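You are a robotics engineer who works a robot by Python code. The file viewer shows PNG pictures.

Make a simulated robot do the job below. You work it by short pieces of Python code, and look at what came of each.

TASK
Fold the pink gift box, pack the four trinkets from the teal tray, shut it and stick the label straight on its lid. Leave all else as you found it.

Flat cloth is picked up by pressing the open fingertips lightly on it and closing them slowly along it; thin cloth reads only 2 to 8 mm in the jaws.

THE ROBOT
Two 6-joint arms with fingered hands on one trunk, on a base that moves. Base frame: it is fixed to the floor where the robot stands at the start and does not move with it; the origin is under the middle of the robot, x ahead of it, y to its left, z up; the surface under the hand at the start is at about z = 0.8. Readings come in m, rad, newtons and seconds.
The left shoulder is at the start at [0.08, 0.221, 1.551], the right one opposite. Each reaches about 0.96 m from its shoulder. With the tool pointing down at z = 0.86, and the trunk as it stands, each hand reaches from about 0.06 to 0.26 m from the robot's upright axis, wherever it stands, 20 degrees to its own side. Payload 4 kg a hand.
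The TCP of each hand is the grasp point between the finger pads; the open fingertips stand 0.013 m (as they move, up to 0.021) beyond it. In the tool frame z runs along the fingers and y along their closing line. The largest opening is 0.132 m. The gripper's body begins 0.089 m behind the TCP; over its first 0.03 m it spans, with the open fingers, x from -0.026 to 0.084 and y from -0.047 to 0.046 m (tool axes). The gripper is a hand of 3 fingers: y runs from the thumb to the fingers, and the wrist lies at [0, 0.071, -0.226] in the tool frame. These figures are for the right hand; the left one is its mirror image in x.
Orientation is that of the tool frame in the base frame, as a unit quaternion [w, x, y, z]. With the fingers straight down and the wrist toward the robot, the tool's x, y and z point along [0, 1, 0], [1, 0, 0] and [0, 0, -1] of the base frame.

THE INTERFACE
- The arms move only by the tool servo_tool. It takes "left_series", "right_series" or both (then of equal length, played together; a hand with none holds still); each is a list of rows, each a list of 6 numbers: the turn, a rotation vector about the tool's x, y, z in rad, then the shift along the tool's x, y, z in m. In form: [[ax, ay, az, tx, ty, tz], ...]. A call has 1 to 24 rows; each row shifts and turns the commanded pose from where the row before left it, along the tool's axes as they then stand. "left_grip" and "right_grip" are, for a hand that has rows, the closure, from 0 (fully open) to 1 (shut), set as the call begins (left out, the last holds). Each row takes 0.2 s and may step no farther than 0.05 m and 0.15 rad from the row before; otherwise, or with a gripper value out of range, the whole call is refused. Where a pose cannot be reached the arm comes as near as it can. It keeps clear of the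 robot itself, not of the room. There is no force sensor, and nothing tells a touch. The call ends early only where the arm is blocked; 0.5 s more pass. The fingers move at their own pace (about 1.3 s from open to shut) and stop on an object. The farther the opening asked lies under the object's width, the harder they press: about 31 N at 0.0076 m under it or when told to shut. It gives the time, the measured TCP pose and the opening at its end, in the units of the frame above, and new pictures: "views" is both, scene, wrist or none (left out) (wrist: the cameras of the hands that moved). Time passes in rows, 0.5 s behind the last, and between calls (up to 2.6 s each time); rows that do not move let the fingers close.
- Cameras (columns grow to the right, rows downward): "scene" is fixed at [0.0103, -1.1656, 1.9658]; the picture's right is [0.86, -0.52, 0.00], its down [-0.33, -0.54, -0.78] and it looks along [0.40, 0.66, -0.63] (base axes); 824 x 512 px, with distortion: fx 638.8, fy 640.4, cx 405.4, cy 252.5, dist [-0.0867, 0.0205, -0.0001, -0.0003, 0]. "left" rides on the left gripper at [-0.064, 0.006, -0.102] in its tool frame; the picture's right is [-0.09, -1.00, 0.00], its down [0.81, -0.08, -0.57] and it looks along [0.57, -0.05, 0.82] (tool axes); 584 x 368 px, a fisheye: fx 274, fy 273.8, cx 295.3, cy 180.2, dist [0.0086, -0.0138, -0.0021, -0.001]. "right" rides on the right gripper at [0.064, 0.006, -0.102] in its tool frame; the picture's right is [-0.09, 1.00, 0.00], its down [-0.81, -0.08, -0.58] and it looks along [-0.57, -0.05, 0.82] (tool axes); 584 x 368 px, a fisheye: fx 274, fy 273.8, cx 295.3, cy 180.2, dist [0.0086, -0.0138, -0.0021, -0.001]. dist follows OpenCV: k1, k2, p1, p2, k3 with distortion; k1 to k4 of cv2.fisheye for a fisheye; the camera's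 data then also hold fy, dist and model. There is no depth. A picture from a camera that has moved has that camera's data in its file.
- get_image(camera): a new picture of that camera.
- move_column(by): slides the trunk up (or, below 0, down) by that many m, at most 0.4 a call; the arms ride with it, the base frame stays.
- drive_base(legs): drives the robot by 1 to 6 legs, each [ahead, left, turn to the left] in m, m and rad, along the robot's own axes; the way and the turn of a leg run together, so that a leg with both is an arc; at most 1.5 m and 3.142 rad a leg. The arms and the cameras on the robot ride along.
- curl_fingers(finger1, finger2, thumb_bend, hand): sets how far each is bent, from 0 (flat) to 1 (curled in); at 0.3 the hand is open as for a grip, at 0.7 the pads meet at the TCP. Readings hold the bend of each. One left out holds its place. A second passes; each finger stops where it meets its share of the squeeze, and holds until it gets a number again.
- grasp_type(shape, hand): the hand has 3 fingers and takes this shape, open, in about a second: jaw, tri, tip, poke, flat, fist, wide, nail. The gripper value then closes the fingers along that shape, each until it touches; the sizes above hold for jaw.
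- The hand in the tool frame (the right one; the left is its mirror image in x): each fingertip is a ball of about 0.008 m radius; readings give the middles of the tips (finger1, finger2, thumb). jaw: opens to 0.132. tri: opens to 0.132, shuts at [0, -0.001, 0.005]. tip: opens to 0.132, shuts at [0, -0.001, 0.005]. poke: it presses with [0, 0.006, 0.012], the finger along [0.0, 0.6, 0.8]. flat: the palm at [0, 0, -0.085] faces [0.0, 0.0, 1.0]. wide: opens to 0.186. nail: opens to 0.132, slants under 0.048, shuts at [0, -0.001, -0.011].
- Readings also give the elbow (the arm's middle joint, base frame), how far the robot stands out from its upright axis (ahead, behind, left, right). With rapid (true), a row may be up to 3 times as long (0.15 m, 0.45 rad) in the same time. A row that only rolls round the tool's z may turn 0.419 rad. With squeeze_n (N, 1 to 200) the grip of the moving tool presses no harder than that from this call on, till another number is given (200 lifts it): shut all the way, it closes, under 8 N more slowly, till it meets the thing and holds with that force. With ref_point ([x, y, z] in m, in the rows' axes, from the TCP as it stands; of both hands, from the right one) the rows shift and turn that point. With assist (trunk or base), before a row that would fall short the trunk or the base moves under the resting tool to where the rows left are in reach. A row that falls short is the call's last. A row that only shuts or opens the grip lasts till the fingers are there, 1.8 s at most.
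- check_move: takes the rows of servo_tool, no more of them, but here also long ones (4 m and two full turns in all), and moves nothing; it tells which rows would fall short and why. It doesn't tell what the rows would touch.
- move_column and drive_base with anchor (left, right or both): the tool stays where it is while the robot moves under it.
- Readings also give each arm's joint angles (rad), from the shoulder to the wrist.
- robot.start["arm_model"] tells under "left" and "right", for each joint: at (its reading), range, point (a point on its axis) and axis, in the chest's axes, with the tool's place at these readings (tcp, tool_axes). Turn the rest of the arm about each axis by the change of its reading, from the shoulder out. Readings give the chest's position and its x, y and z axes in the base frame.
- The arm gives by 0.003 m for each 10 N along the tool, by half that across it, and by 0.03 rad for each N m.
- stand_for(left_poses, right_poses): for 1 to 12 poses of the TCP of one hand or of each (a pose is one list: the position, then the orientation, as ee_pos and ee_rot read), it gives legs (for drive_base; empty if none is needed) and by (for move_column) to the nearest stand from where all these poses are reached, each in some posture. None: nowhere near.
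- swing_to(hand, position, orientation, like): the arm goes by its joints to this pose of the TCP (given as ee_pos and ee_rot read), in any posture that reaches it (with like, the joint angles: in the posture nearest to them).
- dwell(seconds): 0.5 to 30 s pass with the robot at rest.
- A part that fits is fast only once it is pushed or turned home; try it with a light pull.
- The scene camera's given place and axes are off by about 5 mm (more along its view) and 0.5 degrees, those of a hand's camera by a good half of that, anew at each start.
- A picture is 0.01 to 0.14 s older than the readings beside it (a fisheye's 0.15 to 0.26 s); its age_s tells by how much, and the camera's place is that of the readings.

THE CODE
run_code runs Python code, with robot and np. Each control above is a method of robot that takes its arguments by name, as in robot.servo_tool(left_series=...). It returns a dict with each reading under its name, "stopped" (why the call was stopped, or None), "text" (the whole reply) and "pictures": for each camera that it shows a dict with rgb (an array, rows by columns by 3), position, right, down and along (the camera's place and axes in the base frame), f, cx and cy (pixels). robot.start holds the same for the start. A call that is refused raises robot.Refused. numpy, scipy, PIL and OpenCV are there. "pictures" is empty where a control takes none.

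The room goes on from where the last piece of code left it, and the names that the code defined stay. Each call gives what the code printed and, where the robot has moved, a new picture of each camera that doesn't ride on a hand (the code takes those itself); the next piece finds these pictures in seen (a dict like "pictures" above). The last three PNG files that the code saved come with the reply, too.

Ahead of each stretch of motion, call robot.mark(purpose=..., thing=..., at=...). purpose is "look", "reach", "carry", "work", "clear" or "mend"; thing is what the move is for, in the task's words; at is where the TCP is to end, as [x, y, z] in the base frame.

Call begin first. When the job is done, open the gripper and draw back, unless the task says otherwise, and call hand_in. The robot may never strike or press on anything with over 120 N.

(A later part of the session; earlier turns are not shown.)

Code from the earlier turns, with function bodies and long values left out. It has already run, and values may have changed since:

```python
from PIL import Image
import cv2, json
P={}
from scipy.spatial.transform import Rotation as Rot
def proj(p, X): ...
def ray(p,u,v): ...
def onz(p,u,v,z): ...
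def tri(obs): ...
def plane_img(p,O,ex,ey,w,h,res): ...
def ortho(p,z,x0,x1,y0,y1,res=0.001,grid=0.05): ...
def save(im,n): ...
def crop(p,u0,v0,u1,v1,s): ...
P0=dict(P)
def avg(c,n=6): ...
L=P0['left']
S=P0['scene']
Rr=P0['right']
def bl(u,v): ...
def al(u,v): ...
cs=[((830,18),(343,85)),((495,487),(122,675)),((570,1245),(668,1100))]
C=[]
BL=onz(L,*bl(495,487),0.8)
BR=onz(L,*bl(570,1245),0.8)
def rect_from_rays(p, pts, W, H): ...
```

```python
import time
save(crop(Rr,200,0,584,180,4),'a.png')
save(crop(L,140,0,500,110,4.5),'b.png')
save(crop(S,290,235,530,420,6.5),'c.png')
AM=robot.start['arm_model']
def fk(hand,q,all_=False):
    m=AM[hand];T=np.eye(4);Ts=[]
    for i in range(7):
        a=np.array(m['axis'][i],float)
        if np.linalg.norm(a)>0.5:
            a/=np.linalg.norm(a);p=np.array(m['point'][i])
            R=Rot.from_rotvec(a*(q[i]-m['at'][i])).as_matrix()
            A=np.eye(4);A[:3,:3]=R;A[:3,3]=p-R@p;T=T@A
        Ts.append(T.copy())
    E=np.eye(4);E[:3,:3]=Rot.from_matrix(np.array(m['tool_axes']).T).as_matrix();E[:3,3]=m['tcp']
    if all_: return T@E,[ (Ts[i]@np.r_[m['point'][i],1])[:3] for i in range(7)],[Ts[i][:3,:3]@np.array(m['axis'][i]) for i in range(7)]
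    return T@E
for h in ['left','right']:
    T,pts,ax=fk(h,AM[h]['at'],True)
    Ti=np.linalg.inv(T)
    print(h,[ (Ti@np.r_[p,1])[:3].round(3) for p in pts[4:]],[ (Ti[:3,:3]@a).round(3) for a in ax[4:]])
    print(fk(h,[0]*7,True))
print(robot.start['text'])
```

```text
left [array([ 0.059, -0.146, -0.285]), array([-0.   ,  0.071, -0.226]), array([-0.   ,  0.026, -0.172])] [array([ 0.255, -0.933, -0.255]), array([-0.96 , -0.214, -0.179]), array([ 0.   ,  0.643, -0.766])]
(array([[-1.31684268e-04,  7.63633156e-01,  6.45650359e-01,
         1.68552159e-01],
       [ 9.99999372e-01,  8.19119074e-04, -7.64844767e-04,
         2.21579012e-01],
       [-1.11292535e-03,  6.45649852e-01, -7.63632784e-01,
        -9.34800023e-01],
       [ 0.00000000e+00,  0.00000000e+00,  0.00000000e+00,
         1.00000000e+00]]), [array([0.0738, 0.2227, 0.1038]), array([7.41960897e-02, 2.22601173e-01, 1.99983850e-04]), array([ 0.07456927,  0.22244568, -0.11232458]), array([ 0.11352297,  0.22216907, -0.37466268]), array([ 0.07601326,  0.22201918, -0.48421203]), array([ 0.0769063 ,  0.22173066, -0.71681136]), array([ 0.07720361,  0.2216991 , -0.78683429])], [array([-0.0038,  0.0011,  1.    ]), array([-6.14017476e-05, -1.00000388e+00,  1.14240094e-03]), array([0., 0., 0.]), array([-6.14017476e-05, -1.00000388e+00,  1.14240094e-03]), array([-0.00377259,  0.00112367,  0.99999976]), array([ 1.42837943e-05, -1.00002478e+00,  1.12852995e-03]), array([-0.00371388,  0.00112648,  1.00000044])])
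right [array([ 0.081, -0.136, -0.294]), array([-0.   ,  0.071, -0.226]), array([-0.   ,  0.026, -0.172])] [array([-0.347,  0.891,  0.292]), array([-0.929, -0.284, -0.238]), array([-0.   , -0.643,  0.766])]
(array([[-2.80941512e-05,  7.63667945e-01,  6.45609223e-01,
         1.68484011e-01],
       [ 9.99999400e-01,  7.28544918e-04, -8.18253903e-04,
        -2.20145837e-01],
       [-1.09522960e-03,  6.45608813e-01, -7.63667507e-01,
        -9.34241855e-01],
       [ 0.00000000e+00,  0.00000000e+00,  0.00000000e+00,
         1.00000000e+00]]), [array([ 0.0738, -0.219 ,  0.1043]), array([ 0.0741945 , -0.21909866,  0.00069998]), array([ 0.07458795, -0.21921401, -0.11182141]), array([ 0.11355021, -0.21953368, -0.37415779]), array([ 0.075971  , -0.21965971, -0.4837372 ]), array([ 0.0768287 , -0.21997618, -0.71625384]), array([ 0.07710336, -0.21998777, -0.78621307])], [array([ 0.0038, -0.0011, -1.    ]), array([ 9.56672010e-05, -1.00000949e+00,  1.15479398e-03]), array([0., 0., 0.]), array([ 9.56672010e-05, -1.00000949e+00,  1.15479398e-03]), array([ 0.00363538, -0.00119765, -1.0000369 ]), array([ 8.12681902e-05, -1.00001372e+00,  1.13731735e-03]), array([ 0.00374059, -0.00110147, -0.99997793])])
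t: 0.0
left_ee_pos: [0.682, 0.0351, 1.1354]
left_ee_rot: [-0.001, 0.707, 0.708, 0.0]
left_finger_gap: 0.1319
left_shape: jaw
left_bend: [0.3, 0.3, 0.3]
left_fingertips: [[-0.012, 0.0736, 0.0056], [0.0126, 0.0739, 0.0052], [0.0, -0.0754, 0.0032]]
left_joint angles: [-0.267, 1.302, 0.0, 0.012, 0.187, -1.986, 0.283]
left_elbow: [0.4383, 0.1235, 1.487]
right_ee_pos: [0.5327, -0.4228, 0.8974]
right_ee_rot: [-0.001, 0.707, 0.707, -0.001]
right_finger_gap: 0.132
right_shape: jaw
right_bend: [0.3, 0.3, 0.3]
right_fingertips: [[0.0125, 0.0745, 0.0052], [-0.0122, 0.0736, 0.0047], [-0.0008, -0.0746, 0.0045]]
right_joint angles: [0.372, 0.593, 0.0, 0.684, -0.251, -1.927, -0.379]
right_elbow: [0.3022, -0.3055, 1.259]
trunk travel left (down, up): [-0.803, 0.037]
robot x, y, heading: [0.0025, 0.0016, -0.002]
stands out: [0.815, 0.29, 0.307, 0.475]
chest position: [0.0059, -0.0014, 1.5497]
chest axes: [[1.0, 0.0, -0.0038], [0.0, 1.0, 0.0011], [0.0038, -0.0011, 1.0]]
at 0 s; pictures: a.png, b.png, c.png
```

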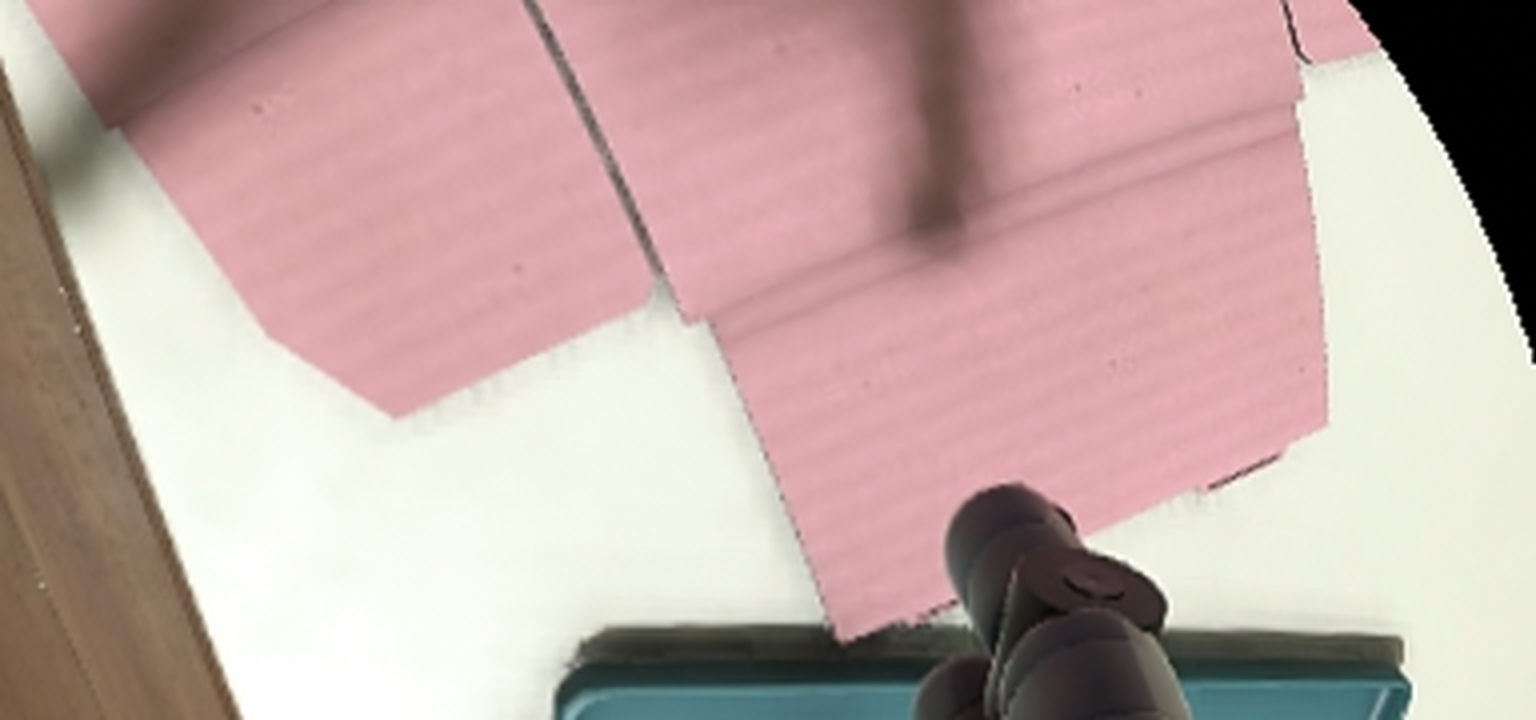

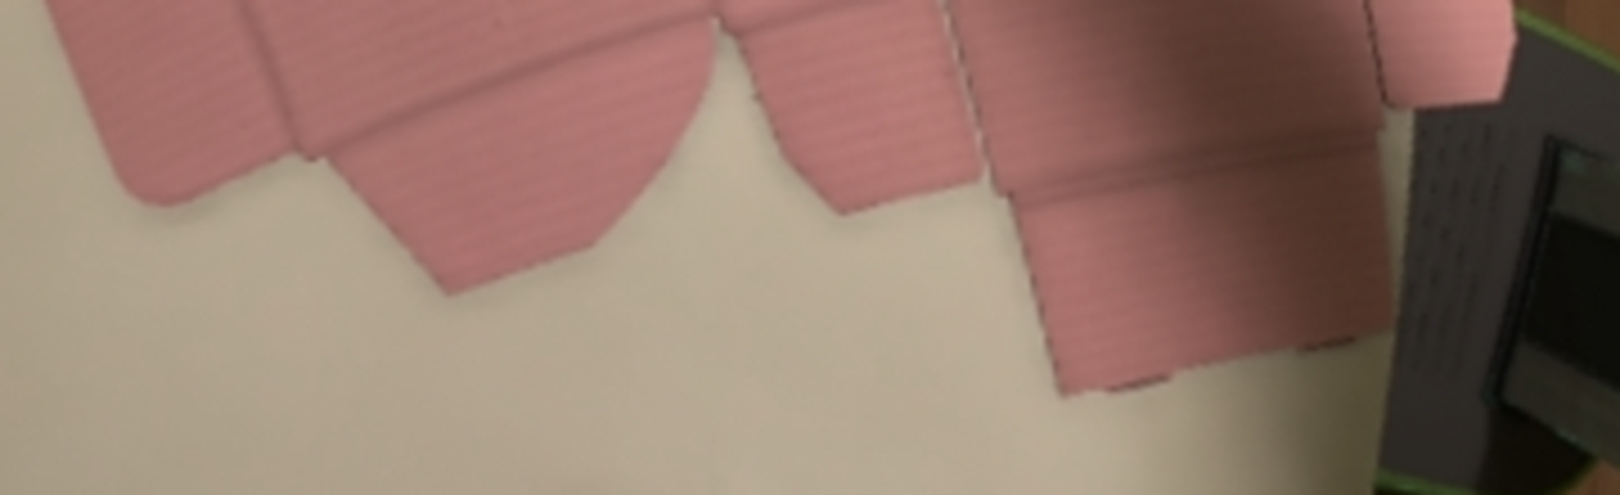

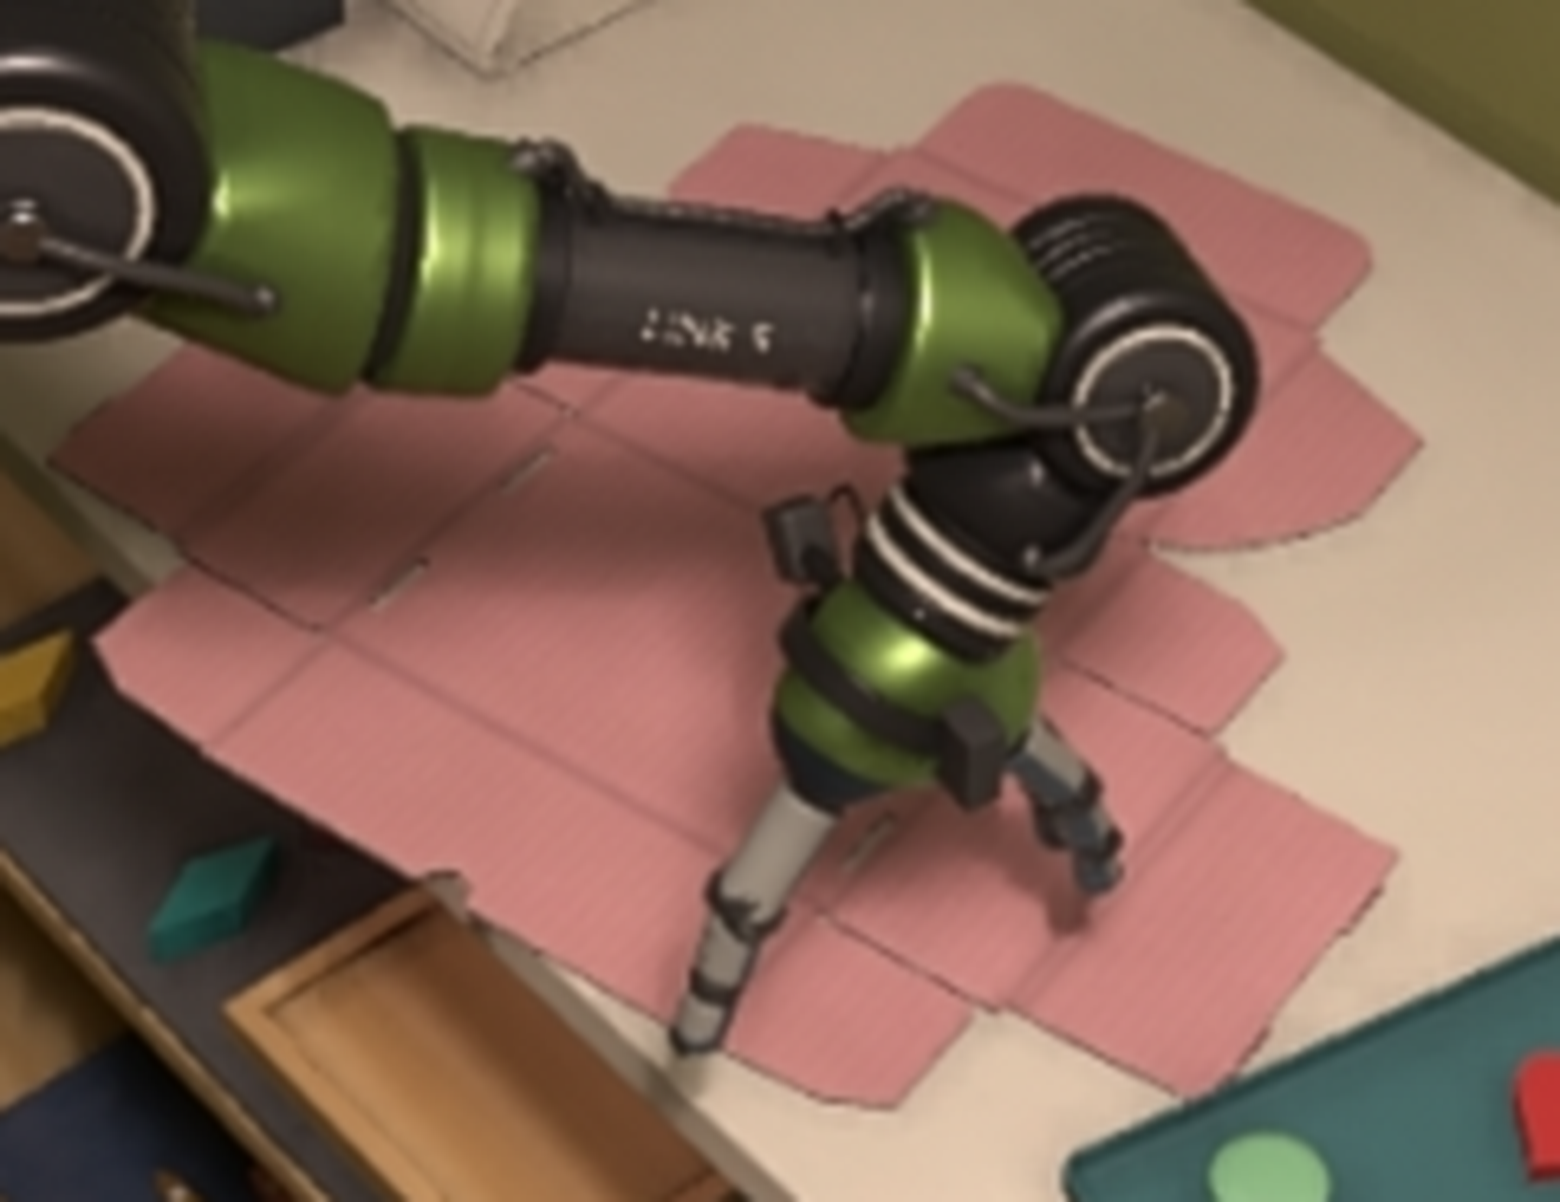

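```python
from scipy.optimize import least_squares
def sc(u,v): return (290+u/6.5-0.5,235+v/6.5-0.5)
def rc(u,v): return (200+u/4-0.5,v/4-0.5)
def lc(u,v): return (140+u/4.5-0.5,v/4.5-0.5)
def corr(p,d):
    q=dict(p);M=np.stack([p['right'],p['down'],p['along']],1)
    M=Rot.from_matrix(M).as_matrix()
    M2=M@Rot.from_rotvec(d[:3]).as_matrix()
    q['right'],q['down'],q['along']=M2.T;q['position']=p['position']+M@d[3:6];return q
# name: (side, obs)
obs=[('in_f',-1,'S',sc(50,460)),('in_f',-1,'L',lc(1392,328)),('in_b',-1,'L',lc(1063,396)),('in_b',1,'S',sc(1397,855)),('in_b',1,'R',rc(1327,424)),('in_f',1,'R',rc(840,642)),
('out_f',1,'S',sc(997,1012)),('out_f',1,'R',rc(688,325)),('out_b',1,'R',rc(1305,98)),('out_b',1,'S',sc(1225,748)),('out_b',-1,'L',lc(997,193)),('out_f',-1,'L',lc(1386,127)),
('base_f',-1,'S',sc(326,636)),('base_b',-1,'S',sc(572,412)),
('fe1',1,'S',sc(897,1106)),('fe1',1,'R',rc(397,418)),('fe1',-1,'S',sc(95,640)),('fe1',-1,'L',lc(1502,100)),
('fe2',1,'S',sc(820,1097)),('fe2',1,'R',rc(267,335)),('fe2',-1,'S',sc(115,688)),('fe2',-1,'L',lc(1516,37)),
('ftop',-1,'S',sc(203,750)),('ftop',1,'R',rc(108,128)),
('be1',1,'S',sc(1283,653)),('be1',-1,'L',lc(843,215)),('be2',1,'S',sc(1240,602)),('be2',-1,'L',lc(787,162)),
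('w1',1,'S',sc(1422,441)),('w1',-1,'S',sc(738,124)),('w1',-1,'L',lc(449,295)),('w2',1,'S',sc(1362,516)),('w2',-1,'L',lc(594,246)),('w2',-1,'S',sc(668,190)),
('lidf',1,'S',sc(1322,335)),('lidf',-1,'S',sc(903,147)),('lidf',-1,'L',lc(305,160)),('lidb',1,'S',sc(1148,545)),('lidb',-1,'L',lc(716,17))]
names=sorted(set(o[0] for o in obs))
cams={'S':S,'L':L,'R':Rr}
def unpack(x):
    return x[:4],{c:x[4+6*i:10+6*i] for i,c in enumerate('SLR')},{n:x[22+2*i:24+2*i] for i,n in enumerate(names)}
def res(x):
    b,cd,pt=unpack(x);r=[]
    U=np.array([np.sin(b[2]),-np.cos(b[2]),0]);V=np.array([np.cos(b[2]),np.sin(b[2]),0]);O=np.array([b[0],b[1],b[3]])
    cc={c:corr(cams[c],cd[c]) for c in cams}
    for n,s,c,px in obs:
        r+=list((proj(cc[c],O+s*pt[n][0]*U+pt[n][1]*V)-px)/0.5)
    r+=list(cd['S'][:3]/0.008)+list(cd['S'][3:]/0.006)
    for c in 'LR': r+=list(cd[c][:3]/0.005)+list(cd[c][3:]/0.003)
    r.append((pt['base_f'][1]+pt['base_b'][1])/0.0005)
    return np.array(r)
x0=np.r_[0.585,-0.195,0.38,0.8,np.zeros(18),np.tile([0.1,0.0],len(names))]
so=least_squares(res,x0);b,cd,pt=unpack(so.x)
np.set_printoptions(precision=4,suppress=True,linewidth=160)
print(b,np.degrees(b[2]));print(cd)
for n in names: print(n,pt[n])
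r=so.fun[:2*len(obs)].reshape(-1,2)*0.5
for o,e in zip(obs,r): print(o[:3],e.round(1))
```

```text
[ 0.5847 -0.2012  0.3915  0.8066] 22.428875616413112
{'S': array([ 0.0051,  0.0091,  0.0026,  0.0038, -0.0043,  0.0003]), 'L': array([ 0.0008, -0.0006,  0.0038,  0.0007,  0.0002, -0.0018]), 'R': array([-0.0002,  0.0001, -0.0051, -0.0007, -0.0019,  0.0015])}
base_b [0.1187 0.0784]
base_f [ 0.1175 -0.0784]
be1 [0.1876 0.1318]
be2 [0.1633 0.1449]
fe1 [ 0.188  -0.1333]
fe2 [ 0.1633 -0.1463]
ftop [ 0.1165 -0.1513]
in_b [0.2726 0.0701]
in_f [ 0.273 -0.07 ]
lidb [0.1102 0.1527]
lidf [0.1071 0.3004]
out_b [0.1938 0.0775]
out_f [ 0.1945 -0.078 ]
w1 [0.173  0.2699]
w2 [0.1734 0.2163]
('in_f', -1, 'S') [-0.4 -0.1]
('in_f', -1, 'L') [ 0.4 -0.3]
('in_b', -1, 'L') [-0.  -0.1]
('in_b', 1, 'S') [ 0.2 -0.4]
('in_b', 1, 'R') [-0.2  0.1]
('in_f', 1, 'R') [ 0.2 -0.1]
('out_f', 1, 'S') [ 0.4 -0. ]
('out_f', 1, 'R') [-0.1 -0.2]
('out_b', 1, 'R') [-0.  -0.1]
('out_b', 1, 'S') [ 0.  -0.2]
('out_b', -1, 'L') [0.1 0.2]
('out_f', -1, 'L') [0.2 0.3]
('base_f', -1, 'S') [ 0. -0.]
('base_b', -1, 'S') [ 0. -0.]
('fe1', 1, 'S') [-0.1 -0.1]
('fe1', 1, 'R') [-0.1  0.1]
('fe1', -1, 'S') [-0.   0.1]
('fe1', -1, 'L') [-0.4  0.1]
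('fe2', 1, 'S') [-0.6 -0.2]
('fe2', 1, 'R') [0.1 0.2]
('fe2', -1, 'S') [0.7 0. ]
('fe2', -1, 'L') [0.1 0.2]
('ftop', -1, 'S') [-0.1 -0. ]
('ftop', 1, 'R') [ 0. -0.]
('be1', 1, 'S') [0.1 0.3]
('be1', -1, 'L') [-0.1 -0.1]
('be2', 1, 'S') [1.1 1.1]
('be2', -1, 'L') [-0.3 -0.8]
('w1', 1, 'S') [ 0.3 -0. ]
('w1', -1, 'S') [0.3 0.3]
('w1', -1, 'L') [0.1 0. ]
('w2', 1, 'S') [-0.3 -0. ]
('w2', -1, 'L') [-0.  0.]
('w2', -1, 'S') [-0.2 -0.3]
('lidf', 1, 'S') [-0.1  0.3]
('lidf', -1, 'S') [-0.3 -0.1]
('lidf', -1, 'L') [-0.3 -0.1]
('lidb', 1, 'S') [-0.9 -0.6]
('lidb', -1, 'L') [0.1 0.6]
at 0 s; pictures: none, as the robot has not moved
```

```python
CD=dict(scene=cd['S'],left=cd['L'],right=cd['R'])
Sc,Lc,Rc=corr(S,CD['scene']),corr(L,CD['left']),corr(Rr,CD['right'])
for z in (0.15,0.25):
    save(np.hstack([ortho(p,z,-0.4,0.6,-0.5,0.6,0.002,0.1) for p in (Sc,Lc,Rc)]),'a%d.png'%(z*100))
print('table',[onz(Sc,u/2,v/2,0.8) for u,v in [(415,442),(1386,747),(990,1020),(1112,1020)]])
print([onz(Rc,u/2,v/2,0.8) for u,v in [(642,647),(390,0)]],[onz(Lc,u/2,v/2,0.8) for u,v in [(813,521),(905,100),(204,20)]])
print(tri([(Sc,415/2,442/2),(Lc,813/2,521/2)]))
print(tri([(Sc,826/2,444/2),(Lc,368/2,256/2)]))
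print(tri([(Sc,*al(668,1100)),(Lc,*bl(570,1245))]))
print(tri([(Sc,*al(343,85)),(Lc,*bl(830,18))]))
```

```text
table [array([0.3338, 0.5272, 0.8   ]), array([ 1.1296, -0.6851,  0.8   ]), array([ 0.5086, -0.7081,  0.8   ]), array([ 0.6107, -0.7726,  0.8   ])]
[array([ 0.5407, -0.7858,  0.8   ]), array([ 0.4681, -0.3387,  0.8   ])] [array([0.3304, 0.5243, 0.8   ]), array([ 0.4157, -0.0157,  0.8   ]), array([ 1.0293, -0.0542,  0.8   ])]
(array([0.3327, 0.521 , 0.8035]), [np.float64(0.0006669457983643726), np.float64(0.0006669457983643337)])
(array([0.8709, 0.1753, 0.8105]), [np.float64(0.00139705134520834), np.float64(0.0013970513452082954)])
(array([0.6889, 0.1492, 0.8069]), [np.float64(0.0003921374697586713), np.float64(0.00039213746975860645)])
(array([0.7687, 0.5854, 1.0685]), [np.float64(0.0015296698410312958), np.float64(0.0015296698410311145)])
at 0 s; pictures: a15.png, a25.png
```

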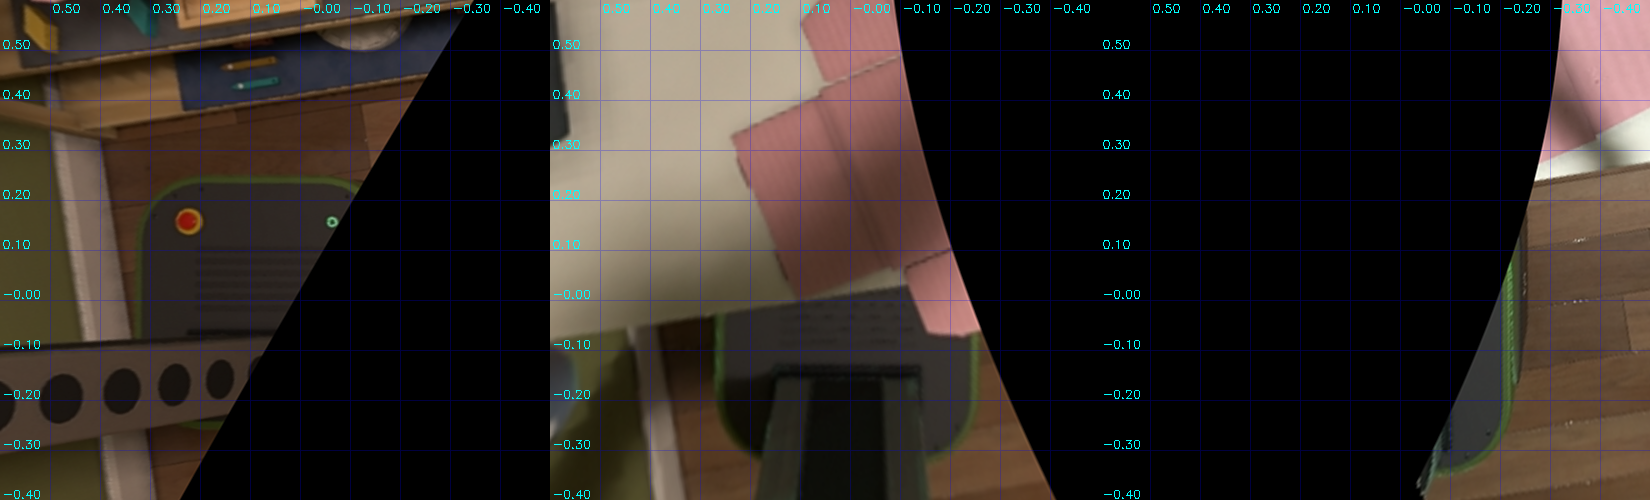

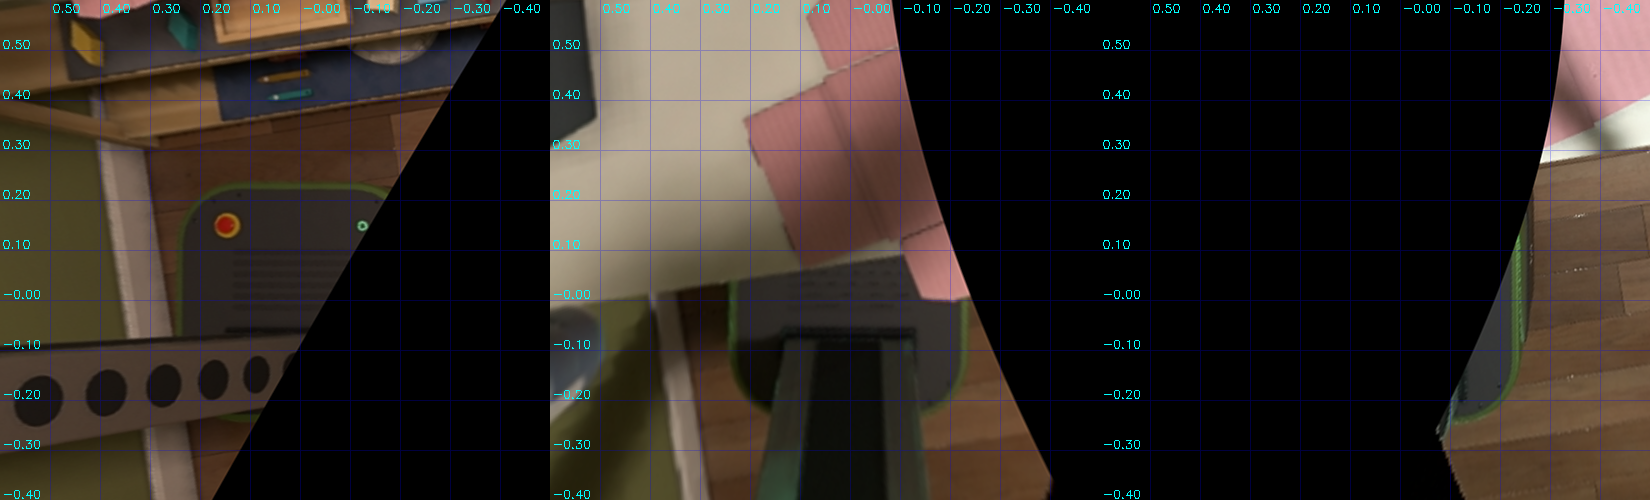

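```python
BOX=dict(O=np.array([0.5847,-0.2012,0.804]),th=0.3915)
def Bm():
    th=BOX['th'];return np.array([[np.sin(th),np.cos(th),0],[-np.cos(th),np.sin(th),0],[0,0,1]])
def b2w(p): return BOX['O']+np.asarray(p,float)@Bm().T
def w2b(p): return (np.asarray(p,float)-BOX['O'])@Bm()
def unit(v): v=np.asarray(v,float);return v/np.linalg.norm(v)
def frame(z,y=None,x=None):
    z=unit(z)
    if y is not None:
        y=np.asarray(y,float);y=unit(y-z*(y@z));x=np.cross(y,z)
    else:
        x=np.asarray(x,float);x=unit(x-z*(x@z));y=np.cross(z,x)
    return np.stack([x,y,z],1)
def pose(p,R):
    T=np.eye(4);T[:3,:3]=R;T[:3,3]=p;return T
def bp(p,R,ref=(0,0,0)):
    Rw=Bm()@R;return pose(b2w(p)-Rw@np.asarray(ref,float),Rw)
def q2R(q): return Rot.from_quat([q[1],q[2],q[3],q[0]]).as_matrix()
def R2q(R): q=Rot.from_matrix(R).as_quat();return [q[3],q[0],q[1],q[2]]
def meas(r,h): return pose(r[h+'_ee_pos'],q2R(r[h+'_ee_rot']))
def chest_of(r): return pose(r['chest position'],Rot.from_matrix(np.array(r['chest axes']).T).as_matrix())
IDX=[0,1,3,4,5,6]
def fkj(h,q):
    T,pts,ax=fk(h,q,True)
    J=np.stack([np.r_[np.cross(unit(ax[i]),T[:3,3]-pts[i]),unit(ax[i])] for i in IDX],1)
    return T,J,pts
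def ik(h,Tw,chest,q0,it=60):
    T=np.linalg.inv(chest)@Tw;q=np.array(q0,float);rg=np.array(AM[h]['range'])
    for k in range(it):
        F,J,pts=fkj(h,q)
        e=np.r_[T[:3,3]-F[:3,3],Rot.from_matrix(T[:3,:3]@F[:3,:3].T).as_rotvec()]
        if np.linalg.norm(e)<2e-4:break
        dq=J.T@np.linalg.solve(J@J.T+1e-4*np.eye(6),e)
        dq*=min(1,0.4/np.abs(dq).max());q[IDX]+=dq;q=np.clip(q,rg[:,0],rg[:,1])
    mar=np.minimum(q-rg[:,0],rg[:,1]-q)[IDX].min()
    return q,np.linalg.norm(e),mar,(chest@np.r_[pts[3],1])[:3]
def ikall(h,Tw,chest):
    out=[]
    for r5 in (-2,0,2):
      for p6 in (-1,1):
        for r7 in (-2,0,2):
            q,e,m,el=ik(h,Tw,chest,[0,0.5,0,1.2,r5,p6,r7])
            if e<1e-3 and not any(np.abs(q-o[0]).max()<0.05 for o in out): out.append((q,m,el))
    return out
def stand(x,y,hd,z): return pose([x,y,z],Rot.from_euler('z',hd).as_matrix())
def mir(R): # mirror a right-hand orientation (box frame) to the left hand
    M=np.diag([-1,1,1]);return M@R@M
d=np.radians
def cs(a): return np.cos(d(a)),np.sin(d(a))
tests={
'holdfront':('right',bp([0.02,-0.04,0.01],frame([0,.77,-.64],x=[0,0,1]))),
'holddown':('right',bp([0.0,0.02,0.013],frame([0,0,-1],x=[0,1,0]))),
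'wing':('left',bp([-0.17,0.24,0.01],frame([0.4,0,-1],y=[-1,0,0]))),
'wing2':('left',bp([-0.17,0.24,0.01],frame([1,0.3,-.6],y=[0,1,0]))),
'wing3':('left',bp([-0.17,0.24,0.01],frame([1,0.3,-.6],y=[0,0,1]))),
'earsR':('right',bp([0.15,0,0.04],frame([-.85,0,-.5],y=[0,1,0]))),
'earsR2':('right',bp([0.15,0,0.04],frame([-.85,0,-.5],y=[0,-1,0]))),
'sideR':('right',bp([0.22,0,0.013],frame([0,0,-1],y=[1,0,0]))),
'sideR2':('right',bp([0.12,0,0.04],frame([0,0,-1],y=[-1,0,0]))),
'tray':('right',pose([0.71,-0.66,0.82],frame([0,0,-1],y=[1,0,0]))),
}
for z in (1.2,1.3,1.4):
    ch=stand(0.145,-0.36,d(20),z);print('chest',z)
    for n,(h,T) in tests.items():
        print(' ',n,[(q[IDX].round(2),round(m,2),w2b(el).round(2)) for q,m,el in ikall(h,T,ch) if abs(q[4])<2])
```

```text
chest 1.2
  holdfront [(array([-0.57, -0.38,  2.42,  0.31, -1.02,  1.75]), np.float64(0.15), array([ 0.25, -0.49,  0.03]))]
  holddown [(array([-0.34,  0.31,  1.94,  0.71, -1.91,  2.24]), np.float64(0.09), array([ 0.16, -0.26,  0.05]))]
  wing [(array([ 0.17,  0.76,  1.04,  1.11, -1.79,  1.72]), np.float64(0.22), array([-0.28, -0.1 ,  0.15]))]
  wing2 []
  wing3 [(array([ 0.19,  0.61,  1.28,  0.36, -1.82, -1.32]), np.float64(0.18), array([-0.28, -0.14,  0.11]))]
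  earsR []
  earsR2 [(array([ 0.37,  0.01,  2.06,  1.05, -1.47, -2.9 ]), np.float64(0.1), array([ 0.22, -0.36,  0.02]))]
  sideR []
  sideR2 []
  tray []
chest 1.3
  holdfront [(array([-0.58, -0.44,  2.16,  0.4 , -0.72,  1.61]), np.float64(0.41), array([ 0.27, -0.51,  0.14]))]
  holddown [(array([-0.34,  0.2 ,  1.78,  0.67, -1.7 ,  2.06]), np.float64(0.31), array([ 0.17, -0.29,  0.14]))]
  wing [(array([ 0.17,  0.77,  0.72,  1.07, -1.65,  1.45]), np.float64(0.36), array([-0.28, -0.1 ,  0.26]))]
  wing2 []
  wing3 [(array([ 0.19,  0.59,  1.03,  0.35, -1.56, -1.42]), np.float64(0.44), array([-0.27, -0.15,  0.21]))]
  earsR []
  earsR2 []
  sideR []
  sideR2 []
  tray []
chest 1.4
  holdfront [(array([-0.58, -0.41,  1.85,  0.6 , -0.47,  1.37]), np.float64(0.72), array([ 0.26, -0.5 ,  0.24]))]
  holddown [(array([-0.34,  0.16,  1.54,  0.67, -1.48,  1.88]), np.float64(0.53), array([ 0.17, -0.31,  0.23]))]
  wing []
  wing2 []
  wing3 [(array([ 0.19,  0.72,  0.48,  0.37, -1.18, -1.56]), np.float64(0.45), array([-0.28, -0.11,  0.34]))]
  earsR []
  earsR2 [(array([ 0.37, -0.04,  1.53, -1.97,  1.2 , -0.3 ]), np.float64(0.8), array([ 0.21, -0.38,  0.22])), (array([ 0.37, -0.04,  1.53,  1.17, -1.2 ,  2.85]), np.float64(0.16), array([ 0.21, -0.38,  0.22]))]
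  sideR [(array([ 0.18,  0.08,  1.64,  0.71, -1.82,  1.5 ]), np.float64(0.18), array([ 0.22, -0.34,  0.23]))]
  sideR2 [(array([-0.41,  0.13,  1.65, -0.71, -1.97, -1.43]), np.float64(0.04), array([ 0.17, -0.32,  0.23]))]
  tray []
at 0 s; pictures: none, as the robot has not moved
```

```python
def enh(im,g=0.55): return (255*(im/255.)**g).astype(np.uint8)
save(enh(np.hstack([crop(Rr,85,150,195,300,6),crop(Rr,415,110,535,260,6)])),'a.png')
save(enh(np.hstack([crop(L,75,105,185,255,6),crop(L,415,150,515,300,6)]),0.7),'b.png')
save(enh(np.hstack([crop(S,385,300,475,405,8),crop(S,340,95,420,200,8)]),0.8),'c.png')
```

```text
at 0 s; pictures: a.png, b.png, c.png
```

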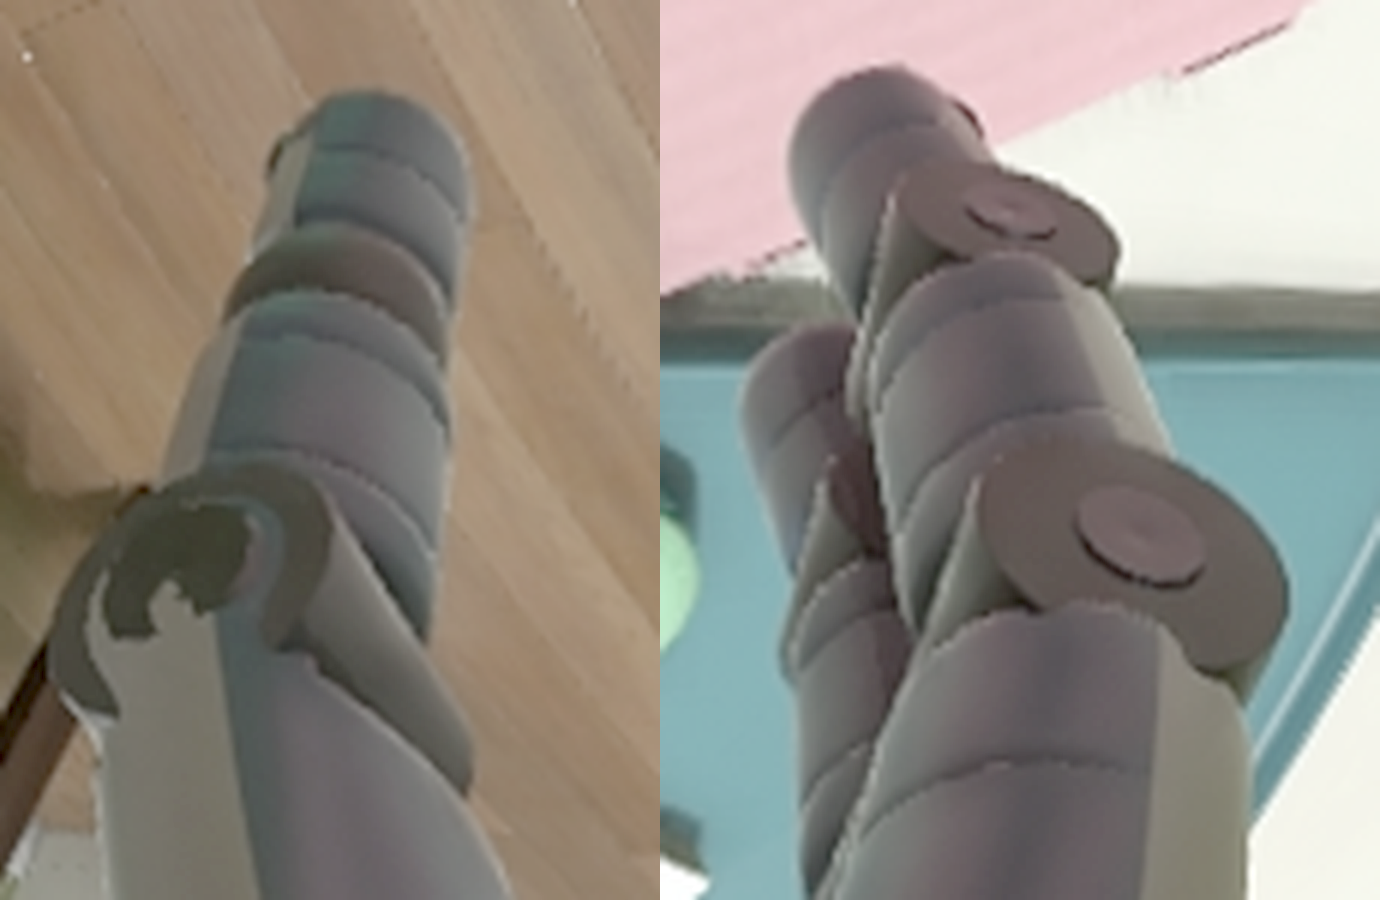

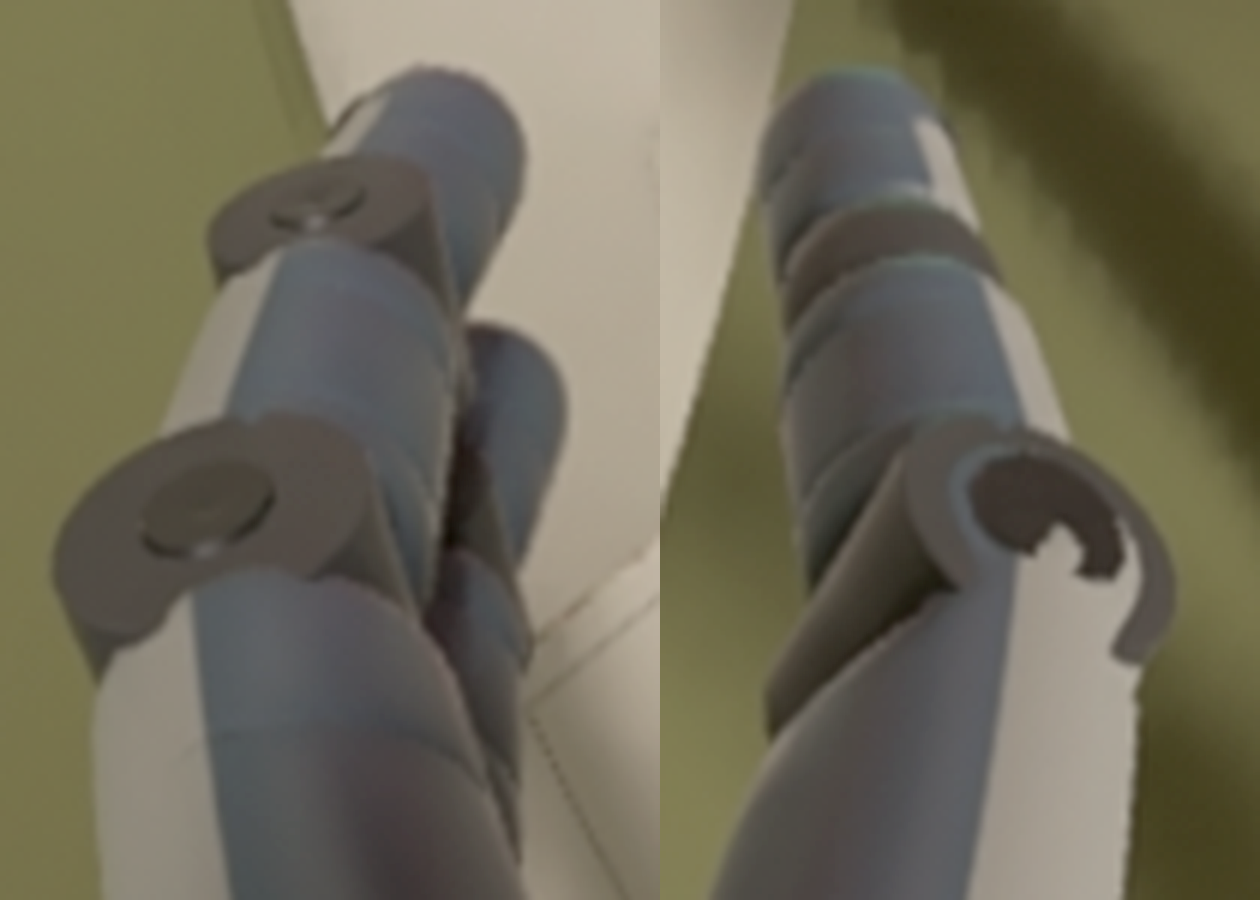

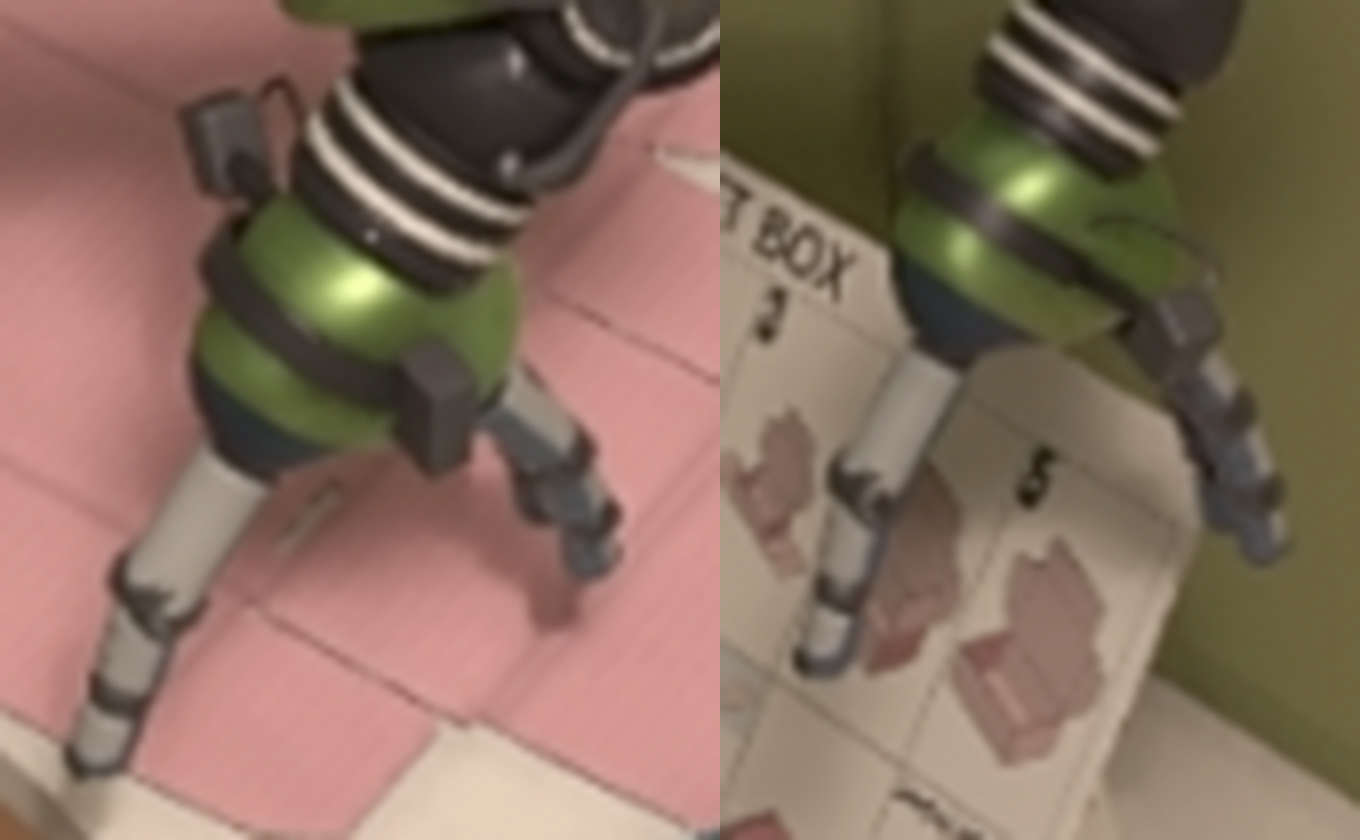

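```python
def leg_to(r,x,y,hd):
    x0,y0,h0=r['robot x, y, heading'];t=hd-h0
    dl=Rot.from_euler('z',-h0).as_matrix()[:2,:2]@np.array([x-x0,y-y0])
    if abs(t)<1e-6: return [dl[0],dl[1],0]
    V=np.array([[np.sin(t),-(1-np.cos(t))],[1-np.cos(t),np.sin(t)]])/t
    a=np.linalg.solve(V,dl);return [float(a[0]),float(a[1]),float(t)]
lg=leg_to(robot.start,0.14,-0.36,d(20));print(lg)
robot.mark(purpose='reach',thing='pink gift box',at=[0.78,-0.57,0.9])
r=robot.drive_base(legs=[lg]);print(r['text'])
P1={c:avg(c,4) for c in ['scene','left','right']};r1=r
save(np.vstack([crop(P1['left'],0,0,584,368,2),crop(P1['right'],0,0,584,368,2)]),'a.png')
save(crop(P1['scene'],200,150,700,512,3),'b.png')
```

```text
[0.07337605982385402, -0.3818682878751879, 0.3510658503988659]
t: 3.2
left_ee_pos: [0.7685, -0.0942, 1.1357]
left_ee_rot: [-0.003, 0.574, 0.819, -0.001]
left_finger_gap: 0.1319
left_shape: jaw
left_bend: [0.3, 0.3, 0.3]
left_fingertips: [[-0.012, 0.0736, 0.0056], [0.0126, 0.0739, 0.0052], [0.0, -0.0754, 0.0032]]
left_joint angles: [-0.267, 1.293, 0.0, 0.03, 0.187, -1.997, 0.286]
left_elbow: [0.507, -0.0952, 1.483]
right_ee_pos: [0.7859, -0.5788, 0.8973]
right_ee_rot: [-0.003, 0.574, 0.819, 0.0]
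right_finger_gap: 0.132
right_shape: jaw
right_bend: [0.3, 0.3, 0.3]
right_fingertips: [[0.0125, 0.0745, 0.0052], [-0.0122, 0.0736, 0.0047], [-0.0008, -0.0746, 0.0045]]
right_joint angles: [0.372, 0.595, 0.0, 0.682, -0.251, -1.929, -0.38]
right_elbow: [0.5328, -0.5477, 1.2616]
trunk travel left (down, up): [-0.803, 0.037]
robot x, y, heading: [0.1377, -0.3612, 0.353]
stands out: [0.816, 0.29, 0.306, 0.477]
chest position: [0.1456, -0.3624, 1.55]
chest axes: [[0.9395, 0.3425, -0.0041], [-0.3424, 0.9395, 0.0021], [0.0046, -0.0006, 1.0]]
at 3 s; pictures: scene, a.png, b.png
```

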